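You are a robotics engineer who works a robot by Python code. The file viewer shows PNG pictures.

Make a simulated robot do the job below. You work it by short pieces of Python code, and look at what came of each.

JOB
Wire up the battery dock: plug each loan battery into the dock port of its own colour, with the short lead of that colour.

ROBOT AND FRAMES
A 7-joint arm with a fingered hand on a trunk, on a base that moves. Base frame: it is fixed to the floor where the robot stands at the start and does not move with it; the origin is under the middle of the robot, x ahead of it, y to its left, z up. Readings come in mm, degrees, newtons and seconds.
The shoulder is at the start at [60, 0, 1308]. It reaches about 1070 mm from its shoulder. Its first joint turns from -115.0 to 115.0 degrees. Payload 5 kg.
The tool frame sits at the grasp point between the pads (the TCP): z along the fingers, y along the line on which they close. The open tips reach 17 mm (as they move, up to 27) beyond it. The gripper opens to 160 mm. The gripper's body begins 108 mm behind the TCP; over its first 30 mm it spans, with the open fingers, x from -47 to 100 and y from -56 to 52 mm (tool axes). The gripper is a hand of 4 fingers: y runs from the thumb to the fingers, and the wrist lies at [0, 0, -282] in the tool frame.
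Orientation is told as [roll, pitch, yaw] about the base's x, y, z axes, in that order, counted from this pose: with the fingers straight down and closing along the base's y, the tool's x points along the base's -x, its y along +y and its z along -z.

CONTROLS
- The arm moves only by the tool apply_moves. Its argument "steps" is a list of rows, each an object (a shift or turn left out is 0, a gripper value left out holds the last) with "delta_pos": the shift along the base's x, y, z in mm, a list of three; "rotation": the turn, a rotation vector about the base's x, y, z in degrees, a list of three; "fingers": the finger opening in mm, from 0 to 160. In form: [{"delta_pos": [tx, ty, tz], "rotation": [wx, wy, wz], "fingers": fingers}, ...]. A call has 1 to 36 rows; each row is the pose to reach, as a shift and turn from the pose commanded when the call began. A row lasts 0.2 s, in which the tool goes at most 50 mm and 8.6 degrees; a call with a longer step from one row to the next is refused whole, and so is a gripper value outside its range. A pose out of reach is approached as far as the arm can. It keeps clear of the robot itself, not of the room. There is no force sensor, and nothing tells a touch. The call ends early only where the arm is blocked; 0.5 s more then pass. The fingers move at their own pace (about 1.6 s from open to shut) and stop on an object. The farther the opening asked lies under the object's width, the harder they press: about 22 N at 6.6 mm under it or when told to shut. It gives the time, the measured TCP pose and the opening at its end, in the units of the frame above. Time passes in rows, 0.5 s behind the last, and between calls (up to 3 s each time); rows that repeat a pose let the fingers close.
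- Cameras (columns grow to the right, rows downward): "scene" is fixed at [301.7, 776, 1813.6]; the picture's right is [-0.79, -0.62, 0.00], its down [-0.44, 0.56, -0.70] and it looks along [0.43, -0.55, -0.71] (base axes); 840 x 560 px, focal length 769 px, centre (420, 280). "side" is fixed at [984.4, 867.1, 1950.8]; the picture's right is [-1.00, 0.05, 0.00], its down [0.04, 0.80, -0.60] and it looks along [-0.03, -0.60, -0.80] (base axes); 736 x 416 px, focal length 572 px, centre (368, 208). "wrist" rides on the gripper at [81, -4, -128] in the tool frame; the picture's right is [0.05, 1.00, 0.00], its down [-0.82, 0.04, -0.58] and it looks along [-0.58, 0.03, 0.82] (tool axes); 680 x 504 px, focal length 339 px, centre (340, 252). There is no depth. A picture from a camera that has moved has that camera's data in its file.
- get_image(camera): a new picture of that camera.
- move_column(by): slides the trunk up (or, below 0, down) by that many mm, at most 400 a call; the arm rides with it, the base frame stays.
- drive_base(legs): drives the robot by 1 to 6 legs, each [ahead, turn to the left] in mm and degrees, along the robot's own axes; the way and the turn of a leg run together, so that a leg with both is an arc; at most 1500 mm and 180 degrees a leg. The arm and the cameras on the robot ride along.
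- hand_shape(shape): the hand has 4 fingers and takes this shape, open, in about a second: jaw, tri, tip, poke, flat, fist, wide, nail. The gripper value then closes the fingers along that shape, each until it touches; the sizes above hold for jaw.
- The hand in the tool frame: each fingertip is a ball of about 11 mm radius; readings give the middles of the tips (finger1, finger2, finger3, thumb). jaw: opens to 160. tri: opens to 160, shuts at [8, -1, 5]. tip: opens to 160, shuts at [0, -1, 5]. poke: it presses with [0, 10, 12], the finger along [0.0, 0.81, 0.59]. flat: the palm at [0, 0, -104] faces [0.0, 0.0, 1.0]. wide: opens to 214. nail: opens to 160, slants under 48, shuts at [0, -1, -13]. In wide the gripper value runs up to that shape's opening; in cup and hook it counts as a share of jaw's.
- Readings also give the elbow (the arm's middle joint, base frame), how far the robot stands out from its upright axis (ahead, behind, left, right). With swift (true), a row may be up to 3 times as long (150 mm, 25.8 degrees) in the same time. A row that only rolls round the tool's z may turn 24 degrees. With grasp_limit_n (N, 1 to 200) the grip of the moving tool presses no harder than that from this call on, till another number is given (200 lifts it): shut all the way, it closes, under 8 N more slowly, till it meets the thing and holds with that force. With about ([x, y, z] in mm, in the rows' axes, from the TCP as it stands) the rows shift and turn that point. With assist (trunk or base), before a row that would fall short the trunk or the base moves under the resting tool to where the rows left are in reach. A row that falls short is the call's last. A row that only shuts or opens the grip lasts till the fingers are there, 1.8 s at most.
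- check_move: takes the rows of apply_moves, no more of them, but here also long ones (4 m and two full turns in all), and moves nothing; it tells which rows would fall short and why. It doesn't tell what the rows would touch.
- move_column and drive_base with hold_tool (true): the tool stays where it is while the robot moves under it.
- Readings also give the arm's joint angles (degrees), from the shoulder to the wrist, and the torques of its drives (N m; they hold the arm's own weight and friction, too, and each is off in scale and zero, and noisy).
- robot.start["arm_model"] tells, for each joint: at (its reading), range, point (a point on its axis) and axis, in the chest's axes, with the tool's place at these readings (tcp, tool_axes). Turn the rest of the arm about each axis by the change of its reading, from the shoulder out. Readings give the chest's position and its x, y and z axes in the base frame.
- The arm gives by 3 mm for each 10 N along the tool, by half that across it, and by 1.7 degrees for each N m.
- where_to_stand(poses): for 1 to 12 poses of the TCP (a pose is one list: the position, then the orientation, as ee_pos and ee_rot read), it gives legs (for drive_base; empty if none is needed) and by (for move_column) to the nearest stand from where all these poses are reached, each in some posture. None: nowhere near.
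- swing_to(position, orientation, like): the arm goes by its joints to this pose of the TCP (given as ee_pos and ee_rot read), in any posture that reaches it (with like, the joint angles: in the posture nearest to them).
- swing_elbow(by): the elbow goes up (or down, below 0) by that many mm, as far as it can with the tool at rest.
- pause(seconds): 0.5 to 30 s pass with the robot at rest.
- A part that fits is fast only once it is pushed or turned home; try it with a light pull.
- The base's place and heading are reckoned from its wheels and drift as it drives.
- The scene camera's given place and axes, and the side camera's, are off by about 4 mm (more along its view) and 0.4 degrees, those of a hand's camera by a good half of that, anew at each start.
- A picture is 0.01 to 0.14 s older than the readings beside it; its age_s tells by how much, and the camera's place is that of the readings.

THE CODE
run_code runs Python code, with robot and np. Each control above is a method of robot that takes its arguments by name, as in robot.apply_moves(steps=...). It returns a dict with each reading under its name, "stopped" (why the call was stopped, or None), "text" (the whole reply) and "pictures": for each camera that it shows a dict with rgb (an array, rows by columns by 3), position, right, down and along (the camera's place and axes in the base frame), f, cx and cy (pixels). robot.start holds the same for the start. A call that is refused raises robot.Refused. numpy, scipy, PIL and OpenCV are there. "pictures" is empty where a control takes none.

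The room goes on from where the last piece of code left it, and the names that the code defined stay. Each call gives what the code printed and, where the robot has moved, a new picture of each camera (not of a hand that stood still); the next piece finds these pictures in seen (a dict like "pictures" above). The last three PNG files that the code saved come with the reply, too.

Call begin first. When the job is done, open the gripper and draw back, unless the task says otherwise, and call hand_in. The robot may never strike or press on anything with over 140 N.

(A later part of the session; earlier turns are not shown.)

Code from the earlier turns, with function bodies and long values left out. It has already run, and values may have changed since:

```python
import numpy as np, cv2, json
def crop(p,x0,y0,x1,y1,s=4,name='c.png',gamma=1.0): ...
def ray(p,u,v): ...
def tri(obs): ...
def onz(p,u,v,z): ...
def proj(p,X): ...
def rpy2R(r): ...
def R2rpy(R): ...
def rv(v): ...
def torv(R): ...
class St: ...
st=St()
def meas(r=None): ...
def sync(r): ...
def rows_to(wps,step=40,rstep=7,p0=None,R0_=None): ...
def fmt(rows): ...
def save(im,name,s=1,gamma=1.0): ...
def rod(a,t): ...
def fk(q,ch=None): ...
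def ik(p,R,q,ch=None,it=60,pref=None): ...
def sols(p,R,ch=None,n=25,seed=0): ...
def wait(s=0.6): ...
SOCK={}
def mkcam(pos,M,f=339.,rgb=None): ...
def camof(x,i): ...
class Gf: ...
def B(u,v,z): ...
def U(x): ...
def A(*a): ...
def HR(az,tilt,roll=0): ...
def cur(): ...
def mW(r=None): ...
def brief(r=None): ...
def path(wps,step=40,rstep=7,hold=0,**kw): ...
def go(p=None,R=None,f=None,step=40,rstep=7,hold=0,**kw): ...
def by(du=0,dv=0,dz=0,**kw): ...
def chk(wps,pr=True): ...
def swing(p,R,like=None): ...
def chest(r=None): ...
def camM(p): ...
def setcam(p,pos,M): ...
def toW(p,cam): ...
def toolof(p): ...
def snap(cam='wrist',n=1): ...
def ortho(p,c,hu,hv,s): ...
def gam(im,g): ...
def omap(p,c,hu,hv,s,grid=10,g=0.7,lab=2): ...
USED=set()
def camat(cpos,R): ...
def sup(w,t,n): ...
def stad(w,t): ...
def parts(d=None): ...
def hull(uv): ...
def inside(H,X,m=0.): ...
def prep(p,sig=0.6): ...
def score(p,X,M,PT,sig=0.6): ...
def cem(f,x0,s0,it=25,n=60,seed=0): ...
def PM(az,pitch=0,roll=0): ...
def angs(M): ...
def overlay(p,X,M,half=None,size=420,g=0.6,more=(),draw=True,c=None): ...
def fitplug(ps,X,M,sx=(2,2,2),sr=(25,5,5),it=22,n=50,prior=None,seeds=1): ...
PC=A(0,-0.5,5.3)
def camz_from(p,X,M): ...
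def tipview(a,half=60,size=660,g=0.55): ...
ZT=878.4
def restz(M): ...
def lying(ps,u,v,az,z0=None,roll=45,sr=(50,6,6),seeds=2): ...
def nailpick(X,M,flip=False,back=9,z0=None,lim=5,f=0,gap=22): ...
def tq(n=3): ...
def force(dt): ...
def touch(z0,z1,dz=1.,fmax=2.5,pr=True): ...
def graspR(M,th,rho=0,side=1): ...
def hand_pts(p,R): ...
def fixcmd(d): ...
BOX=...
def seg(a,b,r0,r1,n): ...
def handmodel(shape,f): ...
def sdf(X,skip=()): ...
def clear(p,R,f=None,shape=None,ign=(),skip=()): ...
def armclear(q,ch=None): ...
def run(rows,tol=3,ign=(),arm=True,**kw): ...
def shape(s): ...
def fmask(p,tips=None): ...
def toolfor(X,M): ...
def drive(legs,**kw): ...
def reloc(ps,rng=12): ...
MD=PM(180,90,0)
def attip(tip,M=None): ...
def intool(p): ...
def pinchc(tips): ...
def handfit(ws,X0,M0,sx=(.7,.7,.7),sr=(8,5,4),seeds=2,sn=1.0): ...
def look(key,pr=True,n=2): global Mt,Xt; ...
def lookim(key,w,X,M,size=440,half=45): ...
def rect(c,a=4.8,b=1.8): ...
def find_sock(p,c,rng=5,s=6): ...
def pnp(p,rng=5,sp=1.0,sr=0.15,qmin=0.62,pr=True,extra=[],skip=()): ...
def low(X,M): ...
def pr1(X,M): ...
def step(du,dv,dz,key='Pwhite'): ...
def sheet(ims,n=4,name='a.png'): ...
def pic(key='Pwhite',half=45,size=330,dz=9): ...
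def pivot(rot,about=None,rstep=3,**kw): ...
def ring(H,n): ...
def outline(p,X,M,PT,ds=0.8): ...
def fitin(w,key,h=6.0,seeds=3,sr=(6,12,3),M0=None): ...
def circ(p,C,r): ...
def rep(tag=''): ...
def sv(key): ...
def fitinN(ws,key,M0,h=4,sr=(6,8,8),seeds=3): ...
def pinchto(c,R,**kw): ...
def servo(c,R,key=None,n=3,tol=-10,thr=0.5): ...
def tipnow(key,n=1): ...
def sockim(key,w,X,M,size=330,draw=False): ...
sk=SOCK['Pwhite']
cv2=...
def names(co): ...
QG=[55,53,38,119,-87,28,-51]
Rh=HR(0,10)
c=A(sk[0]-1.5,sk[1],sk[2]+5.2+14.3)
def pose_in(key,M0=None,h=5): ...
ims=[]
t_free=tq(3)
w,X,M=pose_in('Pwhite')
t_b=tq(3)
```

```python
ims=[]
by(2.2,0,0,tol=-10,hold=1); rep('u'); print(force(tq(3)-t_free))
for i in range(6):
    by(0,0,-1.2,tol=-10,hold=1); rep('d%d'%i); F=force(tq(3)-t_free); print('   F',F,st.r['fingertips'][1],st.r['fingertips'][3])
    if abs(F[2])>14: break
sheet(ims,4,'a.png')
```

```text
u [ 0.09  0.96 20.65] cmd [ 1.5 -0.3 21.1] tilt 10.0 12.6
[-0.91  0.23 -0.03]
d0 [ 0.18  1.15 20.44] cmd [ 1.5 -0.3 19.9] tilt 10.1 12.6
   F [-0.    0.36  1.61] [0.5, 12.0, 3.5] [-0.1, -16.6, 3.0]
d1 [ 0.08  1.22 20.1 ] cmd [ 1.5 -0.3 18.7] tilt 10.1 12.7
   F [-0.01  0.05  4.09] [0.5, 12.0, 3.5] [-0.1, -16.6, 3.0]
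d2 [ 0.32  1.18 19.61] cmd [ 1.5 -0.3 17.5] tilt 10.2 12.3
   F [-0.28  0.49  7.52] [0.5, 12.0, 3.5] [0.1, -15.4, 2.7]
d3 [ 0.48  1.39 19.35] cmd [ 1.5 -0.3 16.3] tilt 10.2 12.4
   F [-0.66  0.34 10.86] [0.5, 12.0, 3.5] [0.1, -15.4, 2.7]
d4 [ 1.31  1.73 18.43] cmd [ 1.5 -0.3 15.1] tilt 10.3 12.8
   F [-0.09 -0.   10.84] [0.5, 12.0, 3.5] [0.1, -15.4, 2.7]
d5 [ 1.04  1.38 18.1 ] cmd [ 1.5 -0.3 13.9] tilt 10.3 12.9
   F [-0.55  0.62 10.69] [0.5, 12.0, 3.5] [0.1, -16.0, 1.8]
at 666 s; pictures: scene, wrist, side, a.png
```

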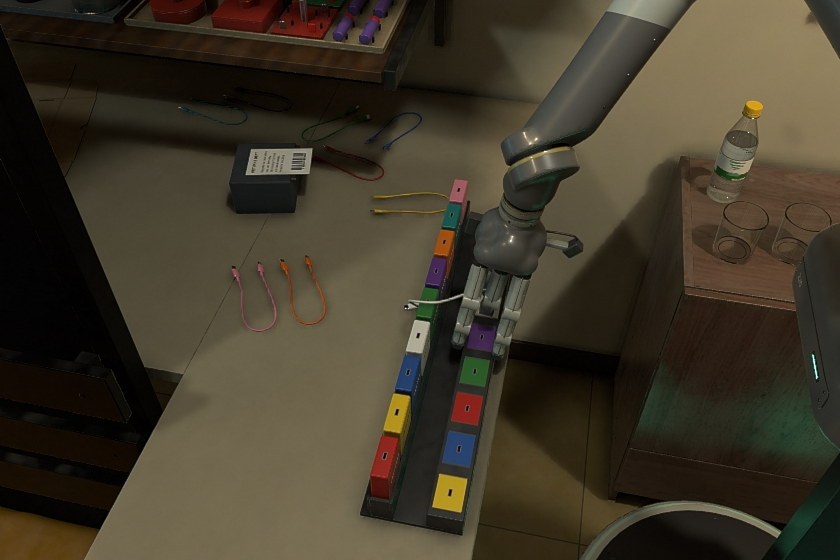

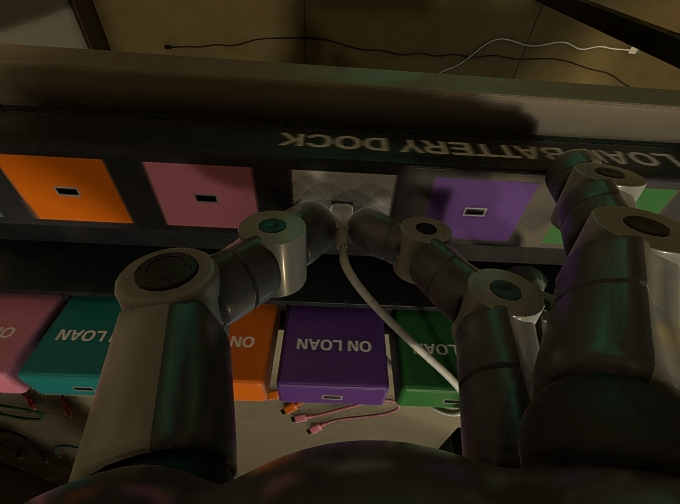

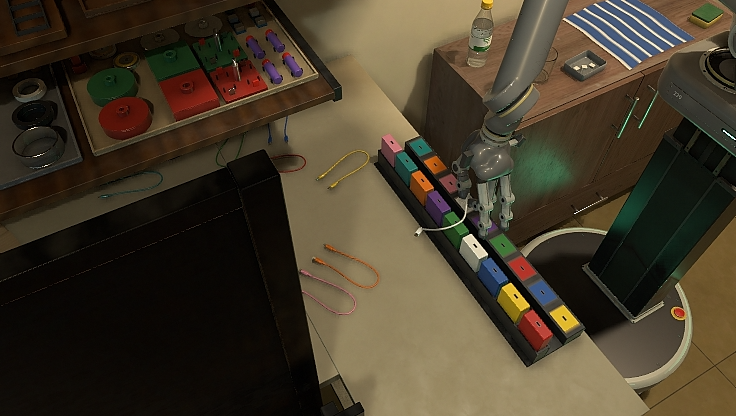

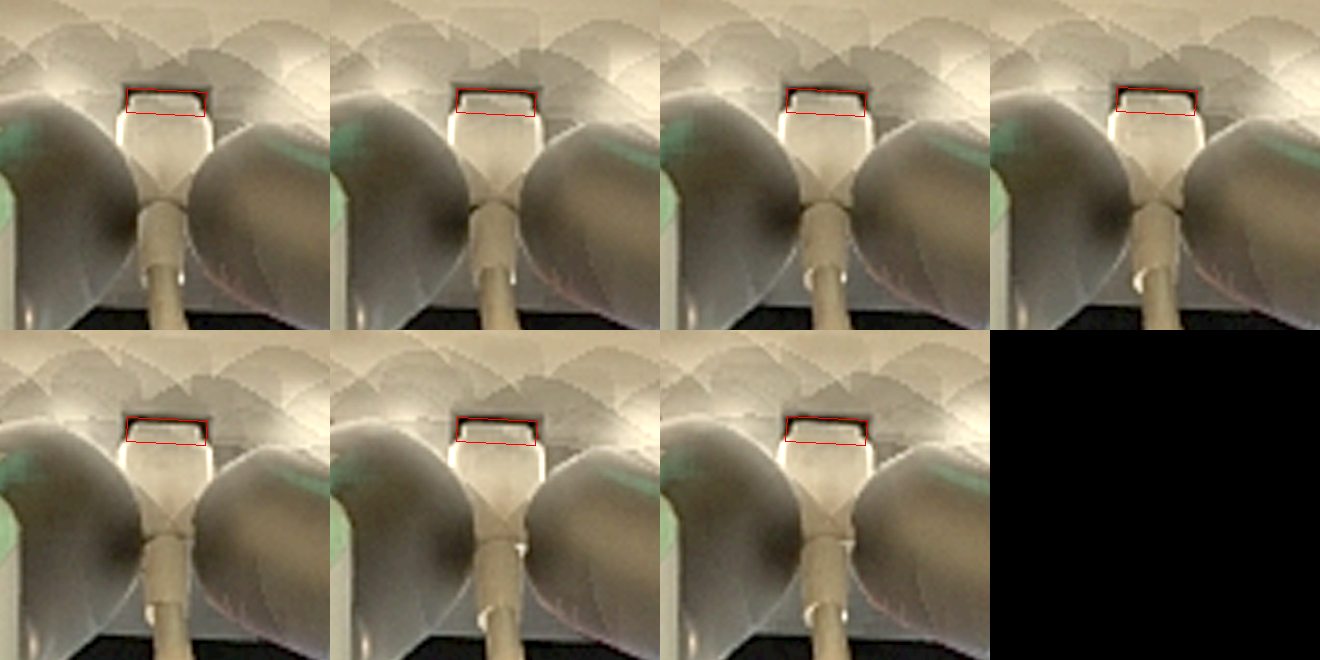

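```python
by(0,0,4.5,tol=-10,hold=1); print(force(tq(3)-t_free))
ims=[]; rep('unloaded')
wq=pnp(snap('wrist',2),skip=('Pwhite',),pr=False)
print(wq.keys()); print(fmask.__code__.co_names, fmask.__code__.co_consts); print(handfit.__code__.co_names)
go(f=17,hold=3,tol=-10)
by(0,0,6,tol=-10,hold=1)
go(f=22,hold=2,tol=-10)
rep('open')
w,X,M=pose_in('Pwhite'); ims.append(overlay(w,X,M,size=330))
sheet(ims,4,'a.png')
```

```text
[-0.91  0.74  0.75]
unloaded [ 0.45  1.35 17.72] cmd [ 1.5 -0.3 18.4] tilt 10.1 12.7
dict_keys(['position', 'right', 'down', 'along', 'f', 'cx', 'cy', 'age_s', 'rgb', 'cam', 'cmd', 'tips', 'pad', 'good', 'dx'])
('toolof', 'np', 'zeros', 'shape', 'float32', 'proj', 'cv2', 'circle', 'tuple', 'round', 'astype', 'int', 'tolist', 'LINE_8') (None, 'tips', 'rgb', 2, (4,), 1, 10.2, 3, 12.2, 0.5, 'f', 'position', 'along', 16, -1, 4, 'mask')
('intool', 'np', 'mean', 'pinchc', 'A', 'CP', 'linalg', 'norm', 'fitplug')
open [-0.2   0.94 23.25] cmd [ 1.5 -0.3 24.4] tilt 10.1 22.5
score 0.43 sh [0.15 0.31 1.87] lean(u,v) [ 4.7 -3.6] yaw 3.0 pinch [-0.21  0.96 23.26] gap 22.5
at 670 s; pictures: scene, wrist, side, a.png
```

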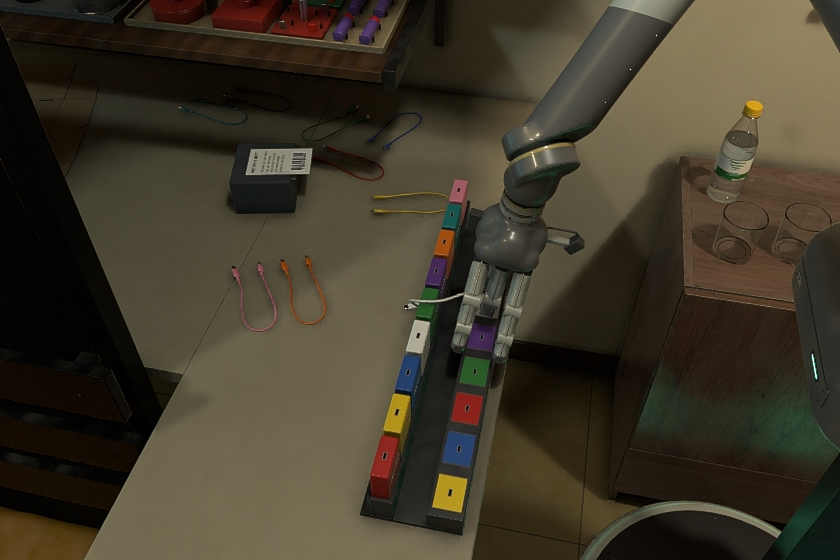

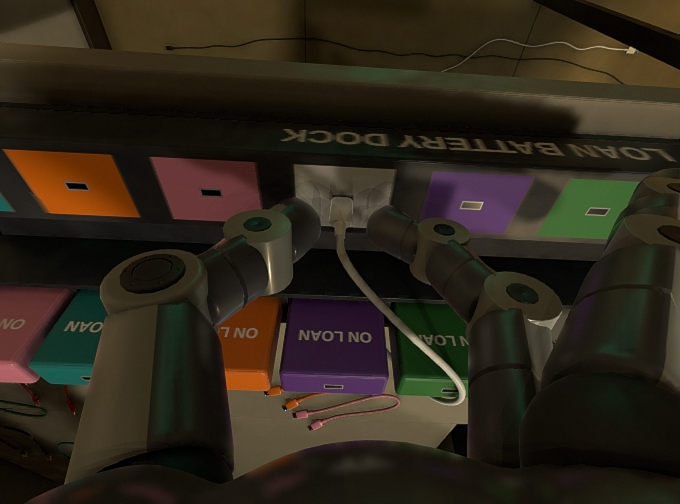

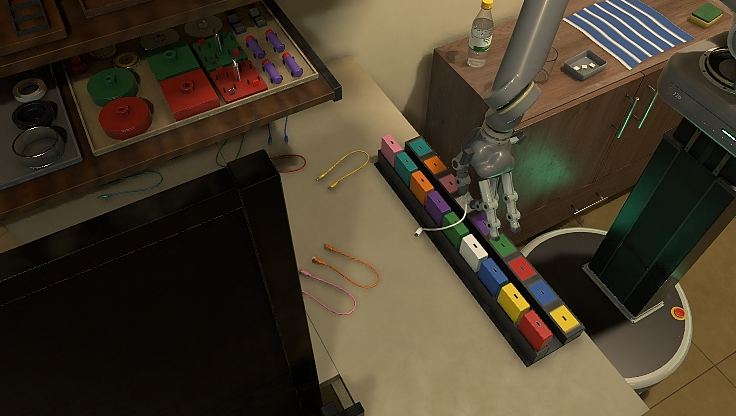

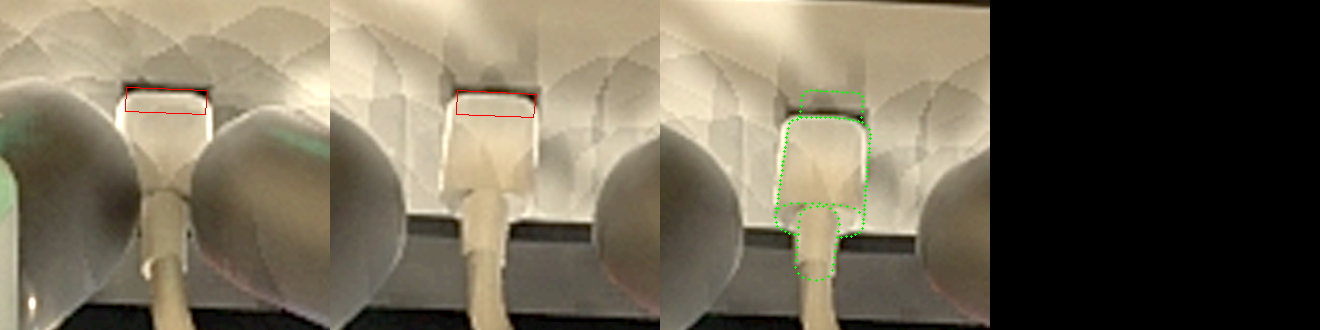

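```python
ims=[]
by(0.3,-0.8,-0.7,tol=-10,hold=1)
t_free=tq(3)
go(f=0,hold=6,tol=-10); rep('shut'); print(force(tq(3)-t_free),st.r['fingertips'])
for i in range(7):
    by(0,0,-1.5,tol=-10,hold=3); rep('d%d'%i); F=force(tq(3)-t_free); print('   F',F,st.r['fingertips'][1],st.r['fingertips'][3])
    if abs(F[2])>19: break
by(0,0,1.5*(i+1)-1,tol=-10,hold=1); print(force(tq(3)-t_free))
go(f=24,hold=3,tol=-10); rep('open')
w1=pnp(snap('wrist',2),skip=('Pwhite',),pr=False)
by(0,0,8,tol=-10); go(f=40,hold=1,tol=-10)
pinchto(sk+A(-40,0,35),HR(0,35),tol=-10,hold=2)
w2=pnp(snap('wrist',2),skip=('Pwhite',),pr=False)
res=fitinN([w1,w2],'Pwhite',MD,h=1.5,seeds=2); s,X,M=res[0]; print(s,X-sk,np.degrees(np.arcsin(-M[:2,0])))
ims+= [overlay(w1,X,M,size=330),overlay(w2,X,M,size=330),overlay(w2,X,M,size=330,draw=False)]
sheet(ims,4,'a.png')
```

```text
shut [ 0.91  0.01 23.45] cmd [ 1.8 -1.1 23.7] tilt 10.1 5.7
[-0.07 -0.19  0.83] [[29.5, 109.8, -4.0], [-0.1, 9.7, 5.6], [-30.5, 114.4, -6.5], [0.4, -14.3, 2.7]]
d0 [ 0.93 -0.05 23.2 ] cmd [ 1.8 -1.1 22.2] tilt 10.1 5.7
   F [ 0.04 -0.12  2.89] [-0.1, 9.7, 5.6] [0.4, -14.3, 2.7]
d1 [ 1.04 -0.22 22.86] cmd [ 1.8 -1.1 20.7] tilt 10.2 5.7
   F [-0.01 -0.29  5.31] [-0.1, 9.7, 5.6] [0.4, -14.3, 2.7]
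d2 [ 1.36 -0.41 22.09] cmd [ 1.8 -1.1 19.2] tilt 10.2 6.1
   F [ 0.37 -0.9   8.74] [-0.1, 9.7, 5.6] [0.4, -14.3, 2.7]
d3 [ 1.29  0.03 21.57] cmd [ 1.8 -1.1 17.7] tilt 10.3 6.4
   F [ 0.56 -0.7  10.55] [-0.1, 9.7, 5.6] [0.4, -14.3, 2.7]
d4 [ 1.84  0.14 20.96] cmd [ 1.8 -1.1 16.2] tilt 10.3 7.1
   F [ 0.19 -0.57 12.7 ] [-0.1, 9.7, 5.6] [0.4, -14.3, 2.7]
d5 [ 1.45  0.44 20.38] cmd [ 1.8 -1.1 14.7] tilt 10.4 7.0
   F [ 0.52 -0.52 14.97] [-0.1, 9.7, 5.6] [0.4, -14.3, 2.7]
d6 [ 1.57  0.4  19.67] cmd [ 1.8 -1.1 13.2] tilt 10.4 7.9
   F [-0.09 -1.69 17.91] [0.0, 9.5, 3.8] [0.0, -13.5, 2.4]
[-0.44  0.12  0.97]
open [ 0.83  0.35 22.46] cmd [ 1.8 -1.1 22.7] tilt 10.1 23.7
0.46676668964920826 [-0.11  0.1   0.08] [2.29 0.01]
at 697 s; pictures: scene, wrist, side, a.png
```

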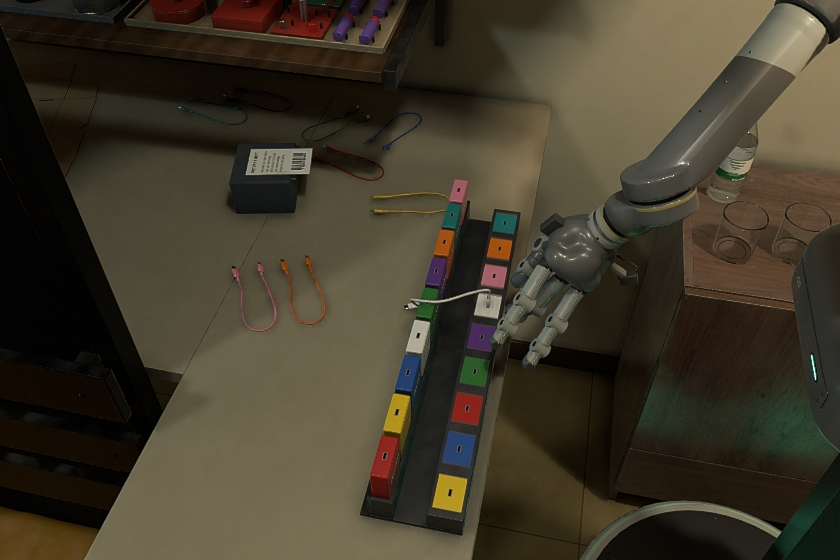

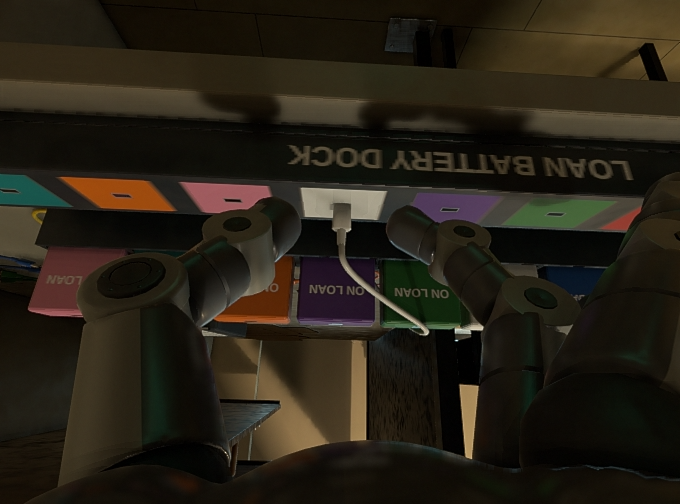

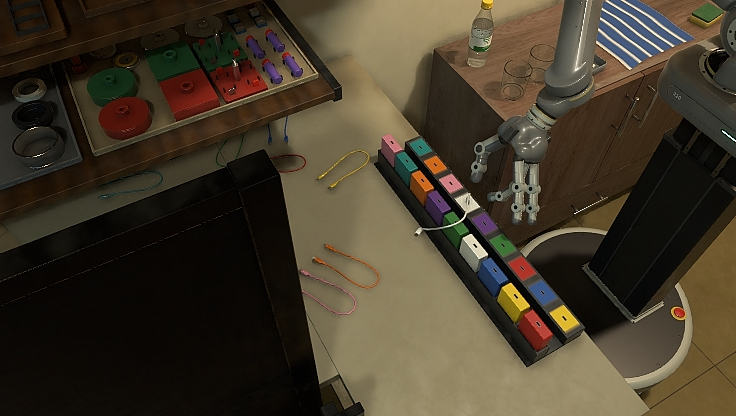

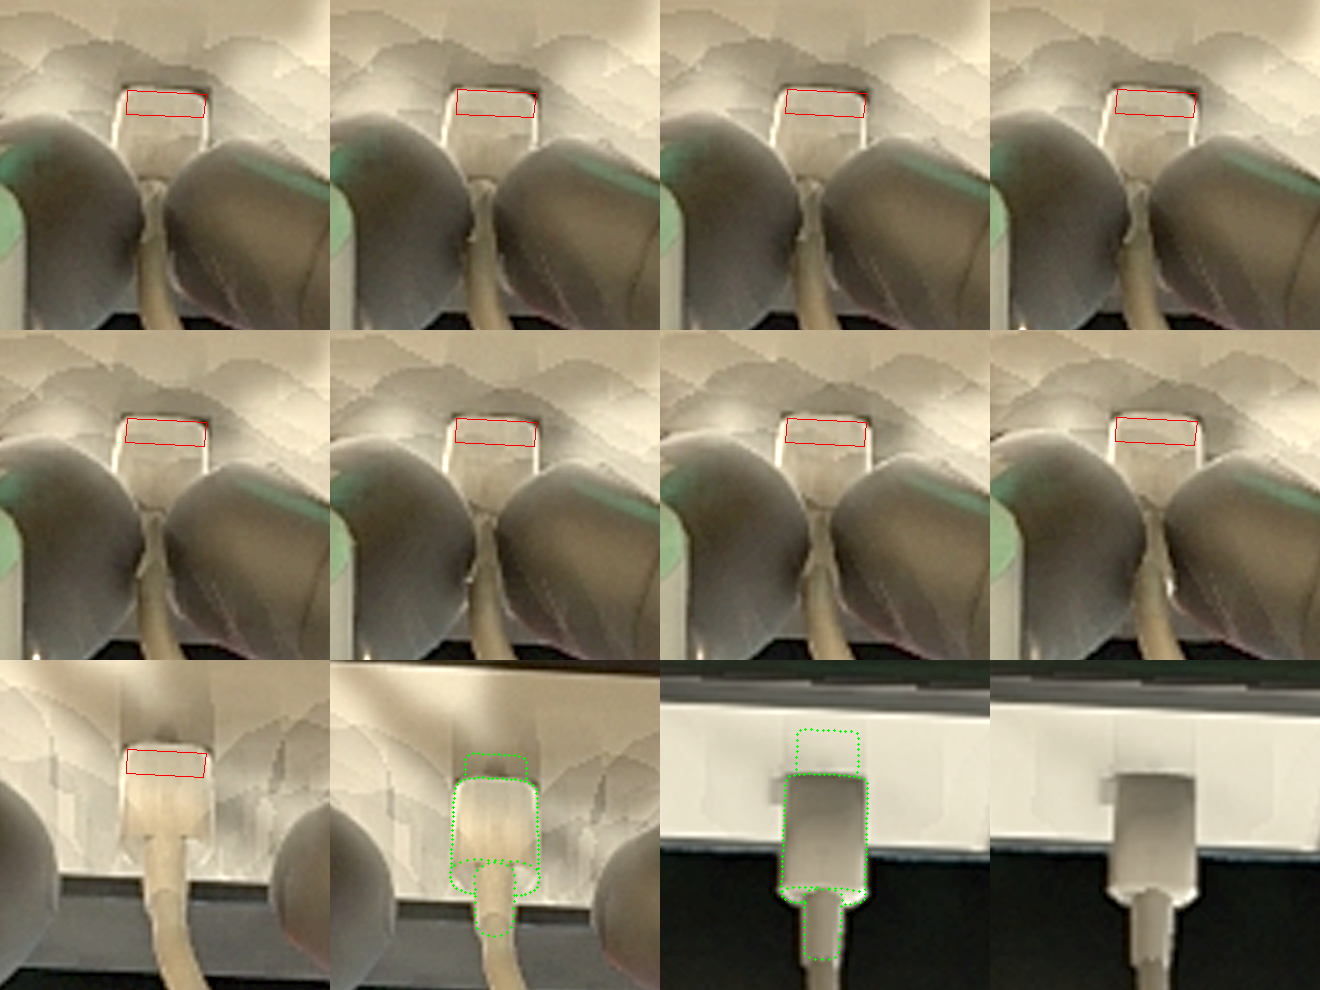

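```python
USED.add('Pwhite')
pinchto(sk+A(-50,0,110),HR(0,25))
ws=[]
go(A(760,-170,1075),HR(0,0),f=60,hold=2); ws.append(snap('wrist',2)); brief()
go(A(850,-170,1075),HR(0,-20),hold=2); ws.append(snap('wrist',2)); brief()
sheet([(255*(w['rgb']/255.)**0.7).astype(np.uint8) for w in ws],2,'a.png')
sc=snap('scene',2); crop(sc,380,260,520,350,s=7,name='b.png',gamma=0.7)
```

```text
t 699.1 at [ 757.6 -170.3 1076.9] err [-2.4 -0.3  1.9] rerr [ 0.1  0.1 -0.1] gap 59.8 q [ 54  55  61 104 -77  69 -78] elb [ 446. -322. 1546.] 
t 700.8 at [ 850.3 -168.  1075.8] err [0.3 2.  0.8] rerr [-0.1 -0.   0.1] gap 59.8 q [  26   70   45   55  -76  109 -114] elb [ 571. -220. 1448.]
at 701 s; pictures: scene, wrist, side, a.png, b.png
```

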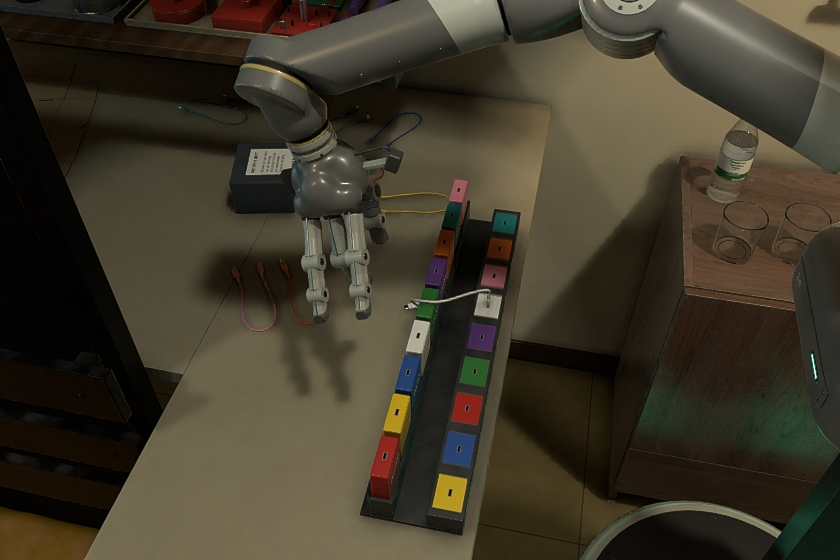

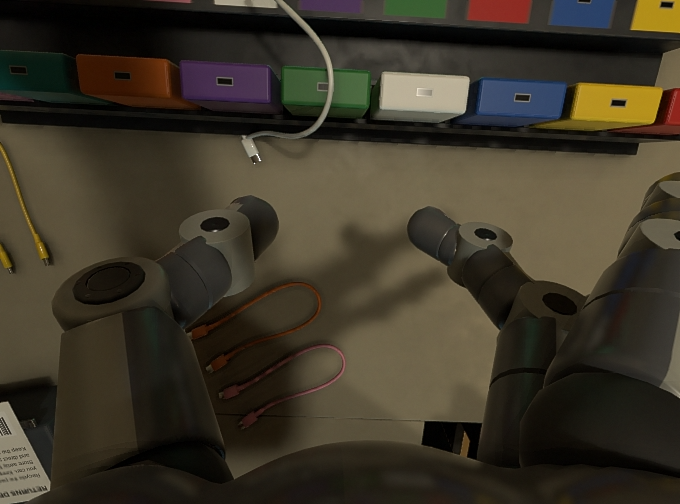

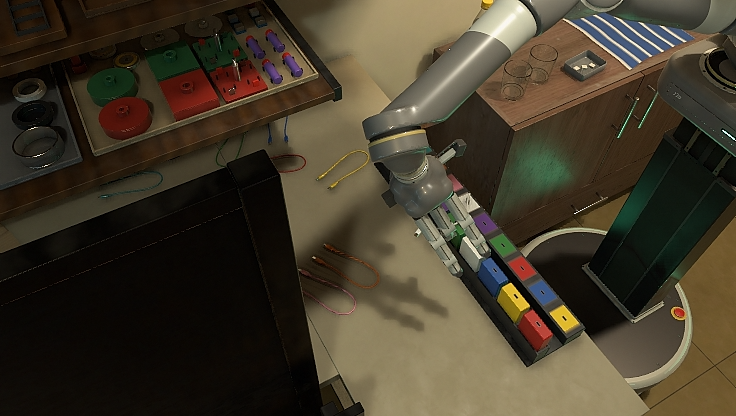

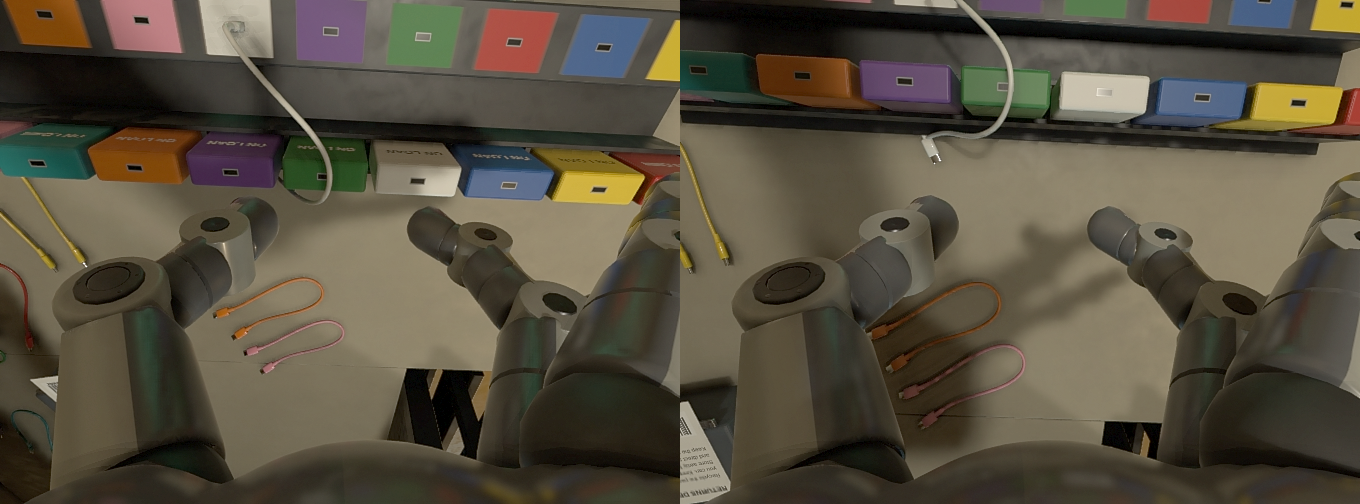

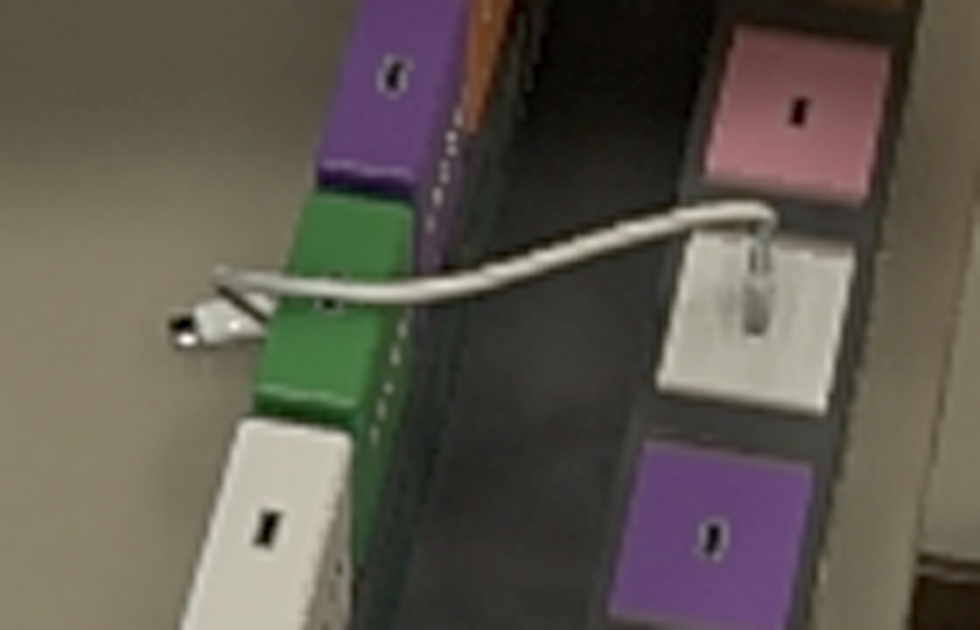

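```python
w=pnp(ws[1]); wa=pnp(ws[0])
crop(w,225,115,345,180,s=9,name='a.png',gamma=0.7)
print(tri([(w,256.5,160),(sc,406,307.3)]))
print(tri([(w,249,145),(sc,414,304.5)]))
print('apex',tri([(w,331,85),(wa,329,175)]), tri([(w,312,130),(wa,318,202)]))
print(onz(w,250,148,ZT+3))
```

```text
pnp [ 1.18  0.58  1.21  0.01 -0.07  0.  ] n 5 good 5 med 0.01
pnp [-0.28  0.27 -0.64 -0.07 -0.25 -0.06] n 12 good 12 med 0.05
(array([ 821.87, -249.36,  880.91]), [0.01, 0.01])
(array([ 809.01, -255.18,  884.51]), [0.68, 0.68])
apex (array([ 770.55, -178.32,  977.69]), [0.3, 0.3]) (array([ 798.3 , -188.66,  965.81]), [1.97, 1.97])
[ 811.   -255.29  881.4 ]
at 701 s; pictures: a.png
```

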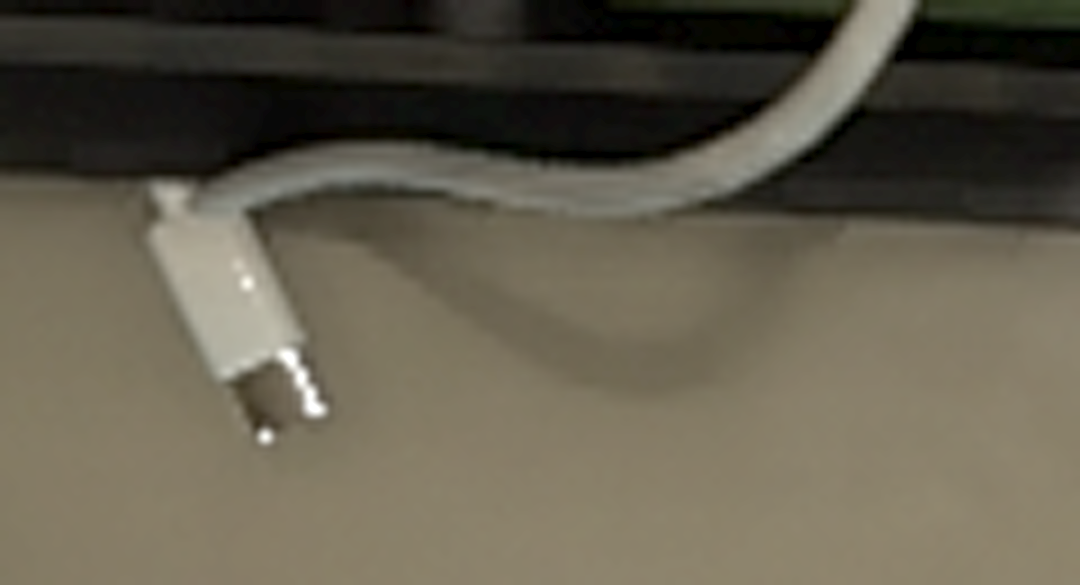

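```python
def tricurve(p1,pts1,p2,poly2):
    poly2=np.array(poly2,float); s=np.r_[0,np.cumsum(np.linalg.norm(np.diff(poly2,axis=0),axis=1))]
    ss=np.linspace(0,s[-1],300); P=np.c_[np.interp(ss,s,poly2[:,0]),np.interp(ss,s,poly2[:,1])]
    out=[]
    for a in pts1:
        best=min((tri([(p1,*a),(p2,*b)]) for b in P),key=lambda r:r[1][0]); out.append(best[0]); print(a,np.round(best[0],1),best[1][0])
    return np.array(out)
poly=[(489.7,290.3),(480,290.7),(465.7,294.6),(451.4,299.3),(438.6,301.7),(425.7,301.4),(411.4,299.1)]
cab=tricurve(wa,[(240,55),(255,74),(270,92),(300,125),(322,155),(329,175)],sc,poly)
print(BOX)
```

```text
(240, 55) [ 701.4 -237.1  959.5] 0.01
(255, 74) [ 711.3 -228.1  962.4] 0.01
(270, 92) [ 720.6 -218.6  966.2] 0.07
(300, 125) [ 738.6 -198.9  972.8] 0.0
(322, 155) [ 755.7 -183.8  979.7] 0.0
(329, 175) [ 768.3 -178.5  982.9] 0.04
{'table': (646, 1125, -895, 290, 850, 878.4), 'table2': (1125, 2500, -895, -45, 850, 878.4), 'bar': (665.5, 711.5, -481, 118, 870, 917.4), 'plate': (665, 800, -481, 118, 870, 883), 'holder': (753, 791, -481, 118, 870, 935), 'bats': (760.5, 783.5, -476, 113, 870, 978), 'shelf': (886, 2500, -895, -462, 1146, 2000), 'wall': (-2000, 3000, -1100, -893, 0, 2500), 'rail': (880, 915, -895, -870, 1000, 2000), 'panel': (1125, 2500, -45, 110, 0, 1800), 'printer': (1070, 1205, -575, -408, 870, 956), 'cab': (-700, 358, -895, -466, 0, 812), 'bottle': (100, 330, -850, -540, 800, 1025)}
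at 701 s; pictures: none, as the robot has not moved
```

```python
Rh=HR(25,0)
c=A(714,-224,946)
pinchto(A(760,-190,1075),HR(10,0),f=38)
pinchto(c+A(0,0,90),Rh)
pinchto(c+A(0,0,40),Rh,hold=1); w1=snap('wrist')
pinchto(c,Rh,hold=1); w2=snap('wrist')
go(f=0,hold=4,grasp_limit_n=5); w3=snap('wrist')
brief()
def gam(im,g=0.65): return (255*(im/255.)**g).astype(np.uint8)
sheet([gam(w['rgb'][80:400,170:520]) for w in (w1,w2,w3)],3,'a.png')
```

```text
t 708.1 at [ 714.2 -223.4  949.9] err [ 0.4  0.1 -1.4] rerr [ 0.  -0.1 -0.2] gap 0.0 q [ 58  65  52 108 -87  57 -95] elb [ 443. -365. 1483.]
at 708 s; pictures: scene, wrist, side, a.png
```

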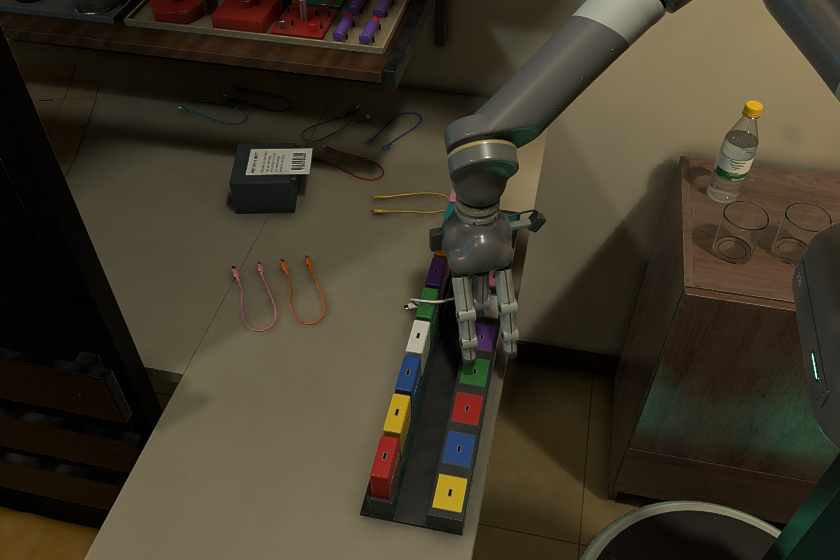

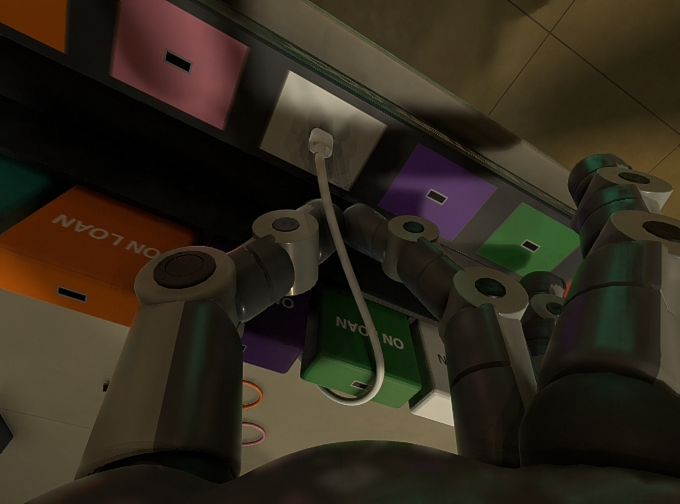

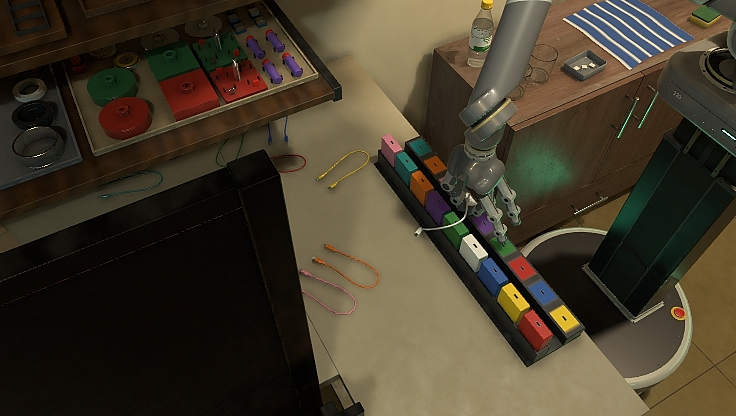

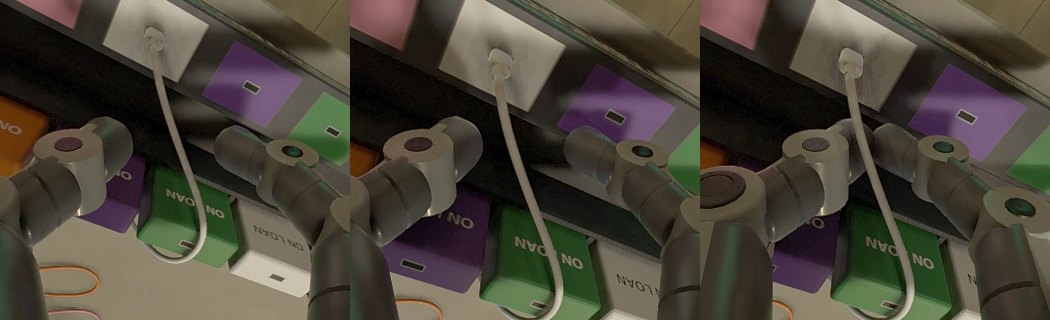

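```python
ims=[]
for c in [(725,-218,985),(765,-205,1020),(790,-215,1070),(775,-225,1110)]:
    pinchto(A(*c),HR(20,0),step=15,hold=1)
    w=snap('wrist'); s_=snap('scene'); ims.append(gam(w['rgb'][100:430,180:510])); ims.append(gam(cv2.resize(s_['rgb'][200:365,340:505],None,fx=2,fy=2)))
brief()
sheet(ims,4,'a.png')
```

```text
t 714.5 at [ 776.  -224.3 1115.3] err [ 1.2  0.2 -0. ] rerr [ 0.  -0.1 -0.1] gap 0.0 q [  57   54   63   98  -74   75 -108] elb [ 427. -334. 1555.]
at 715 s; pictures: scene, wrist, side, a.png
```

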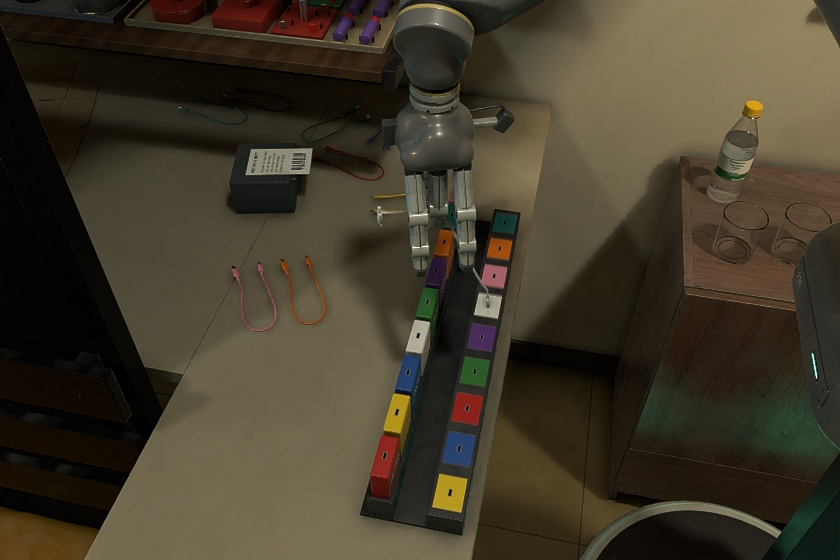

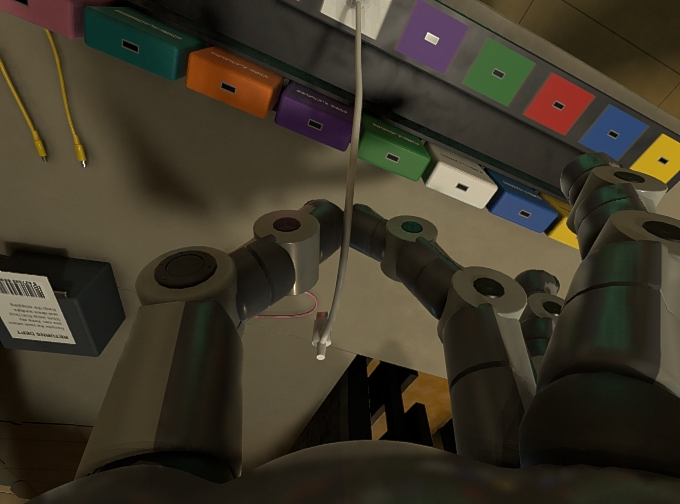

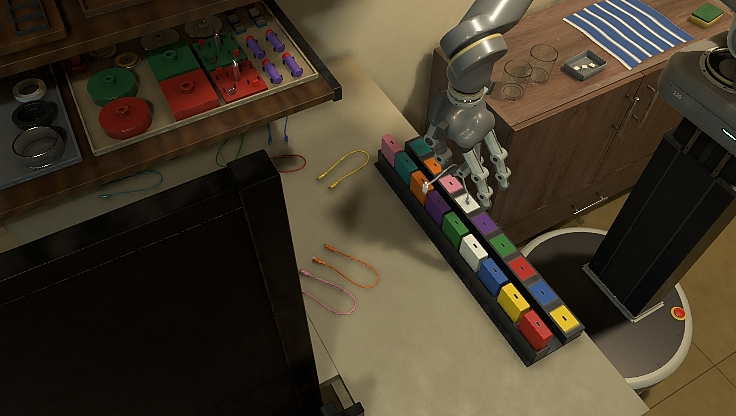

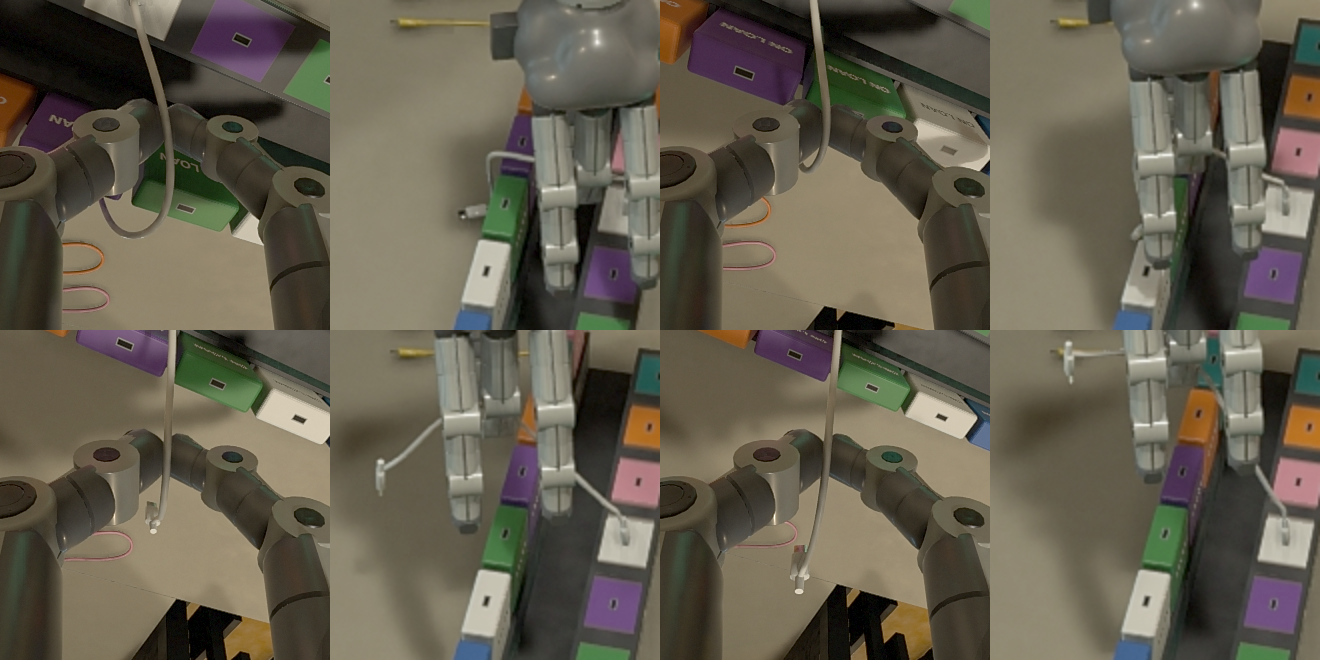

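```python
wait(1); w1=pnp(snap('wrist',1)); s1=snap('scene'); d1=snap('side'); wait(1.3); w2=pnp(snap('wrist',1))
X1=tri([(w1,321,345),(s1,380,211)]); print(X1)
ims=[gam(cv2.resize(w['rgb'][295:375,285:365],None,fx=5,fy=5,interpolation=cv2.INTER_CUBIC)) for w in (w1,w2)]
ims.append(gam(cv2.resize(s1['rgb'][195:235,360:400],None,fx=10,fy=10,interpolation=cv2.INTER_CUBIC)))
sheet(ims,3,'a.png')
```

```text
pnp [-1.04  0.08  0.31 -0.04 -0.33  0.09] n 10 good 10 med 0.04
pnp [-1.03  0.09  0.32 -0.04 -0.33  0.09] n 10 good 10 med 0.04
(array([ 844.76, -208.1 , 1119.19]), [0.43, 0.43])
at 718 s; pictures: scene, wrist, side, a.png
```

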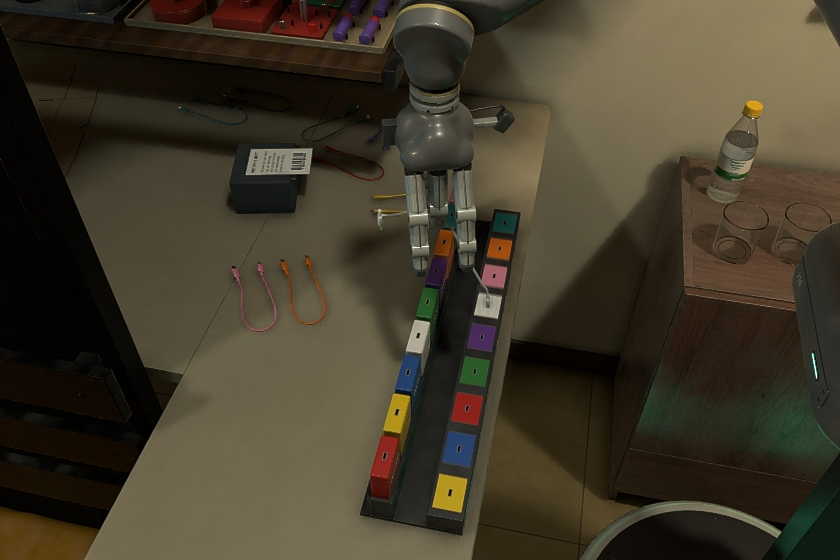

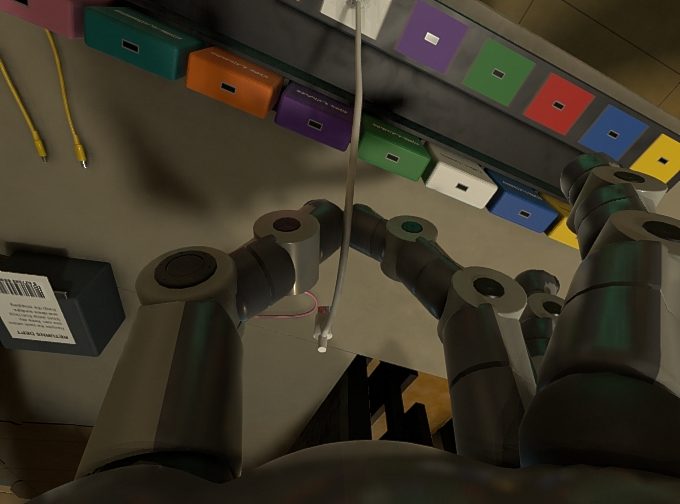

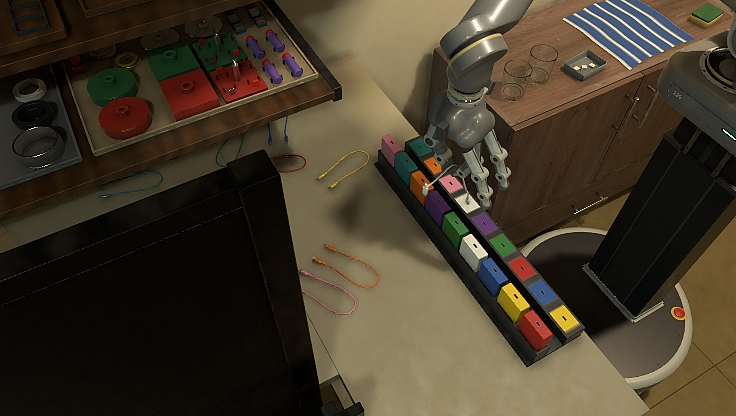

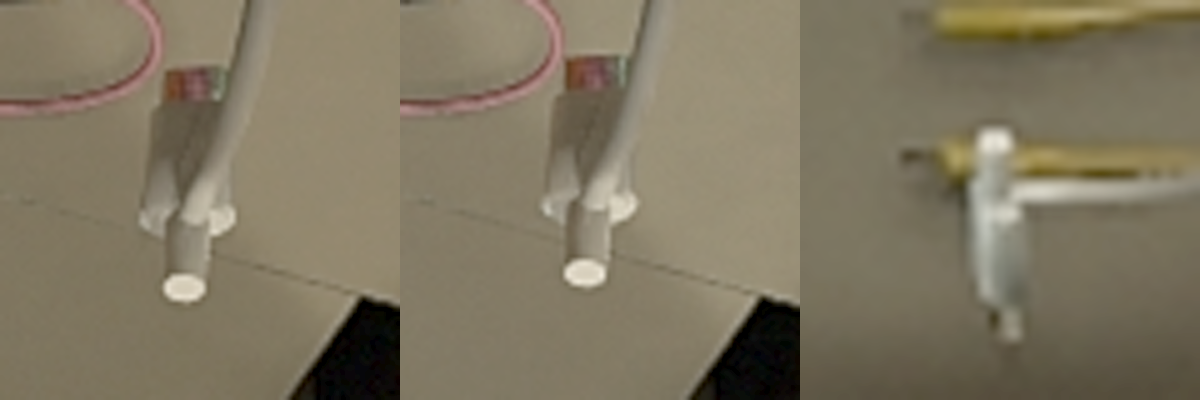

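```python
ims=[]
def duo():
    w=snap('wrist'); s_=snap('scene'); ims.append(gam(w['rgb'][100:430,180:510])); ims.append(gam(cv2.resize(s_['rgb'][250:415,320:485],None,fx=2,fy=2)))
pinchto(A(790,-160,1075),HR(38,0),step=15)
pinchto(A(798,-100,1020),HR(50,0),step=15,hold=1); duo()
pinchto(A(798,-97,995),HR(50,0),step=10,hold=1); duo()
go(f=30,hold=4); duo()
by(0,0,70,step=20,hold=2); duo()
brief()
sheet(ims,4,'a.png')
```

```text
Traceback (most recent call last):
  File "code99", line 6, in <module>
    pinchto(A(798,-97,995),HR(50,0),step=10,hold=1); duo()
    ~~~~~~~^^^^^^^^^^^^^^^^^^^^^^^^^^^^^^^^^^^^^^^^
  File "code76", line 2, in pinchto
    def pinchto(c,R,**kw): return go(np.array(c,float)-R@PC,R,**kw)
                                  ~~^^^^^^^^^^^^^^^^^^^^^^^^^^^^^^^
RuntimeError: would touch (1.5, 'f2nail', 'bats') at row 2 [ 798.  -97. 1000.]
at 722 s; pictures: scene, wrist, side
```

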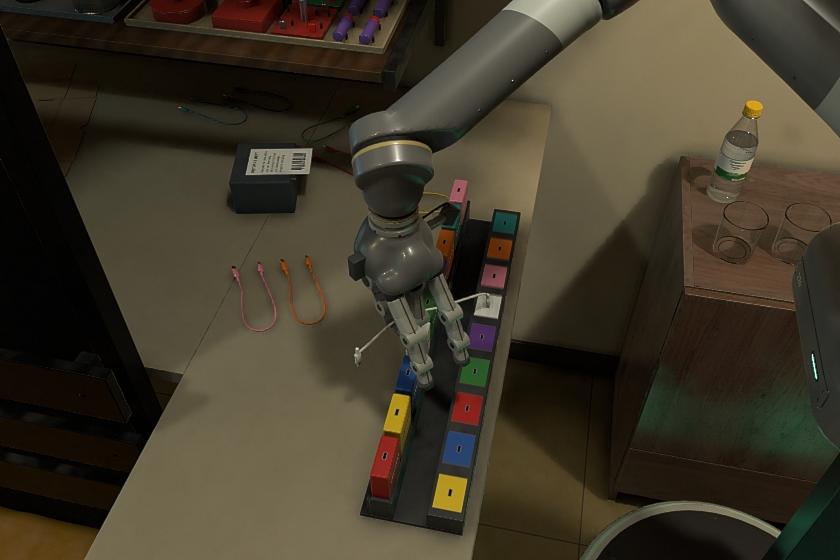

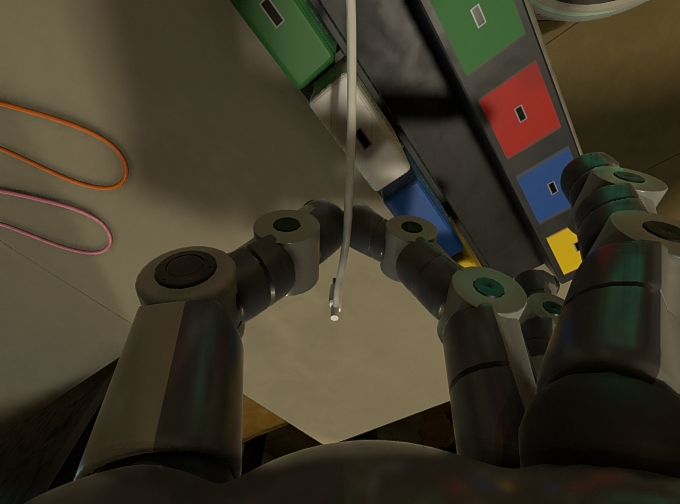

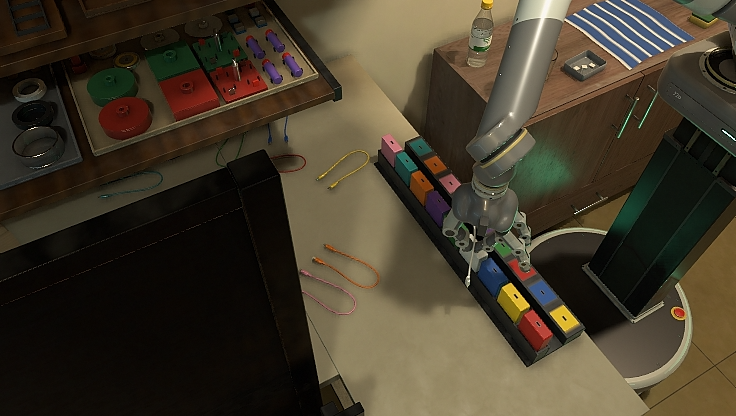

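```python
pinchto(A(800,-97,1001),HR(50,0),step=10,hold=1); duo()
go(f=24,hold=4); duo()
by(0,0,70,step=20,hold=2); duo()
brief()
sheet(ims,4,'a.png')
```

```text
t 727.5 at [ 800.4  -95.5 1076.3] err [ 0.8  1.2 -0. ] rerr [-0.2  0.1 -0. ] gap 21.8 q [  44   60   63   97  -80   75 -123] elb [ 498. -289. 1520.]
at 728 s; pictures: scene, wrist, side, a.png
```

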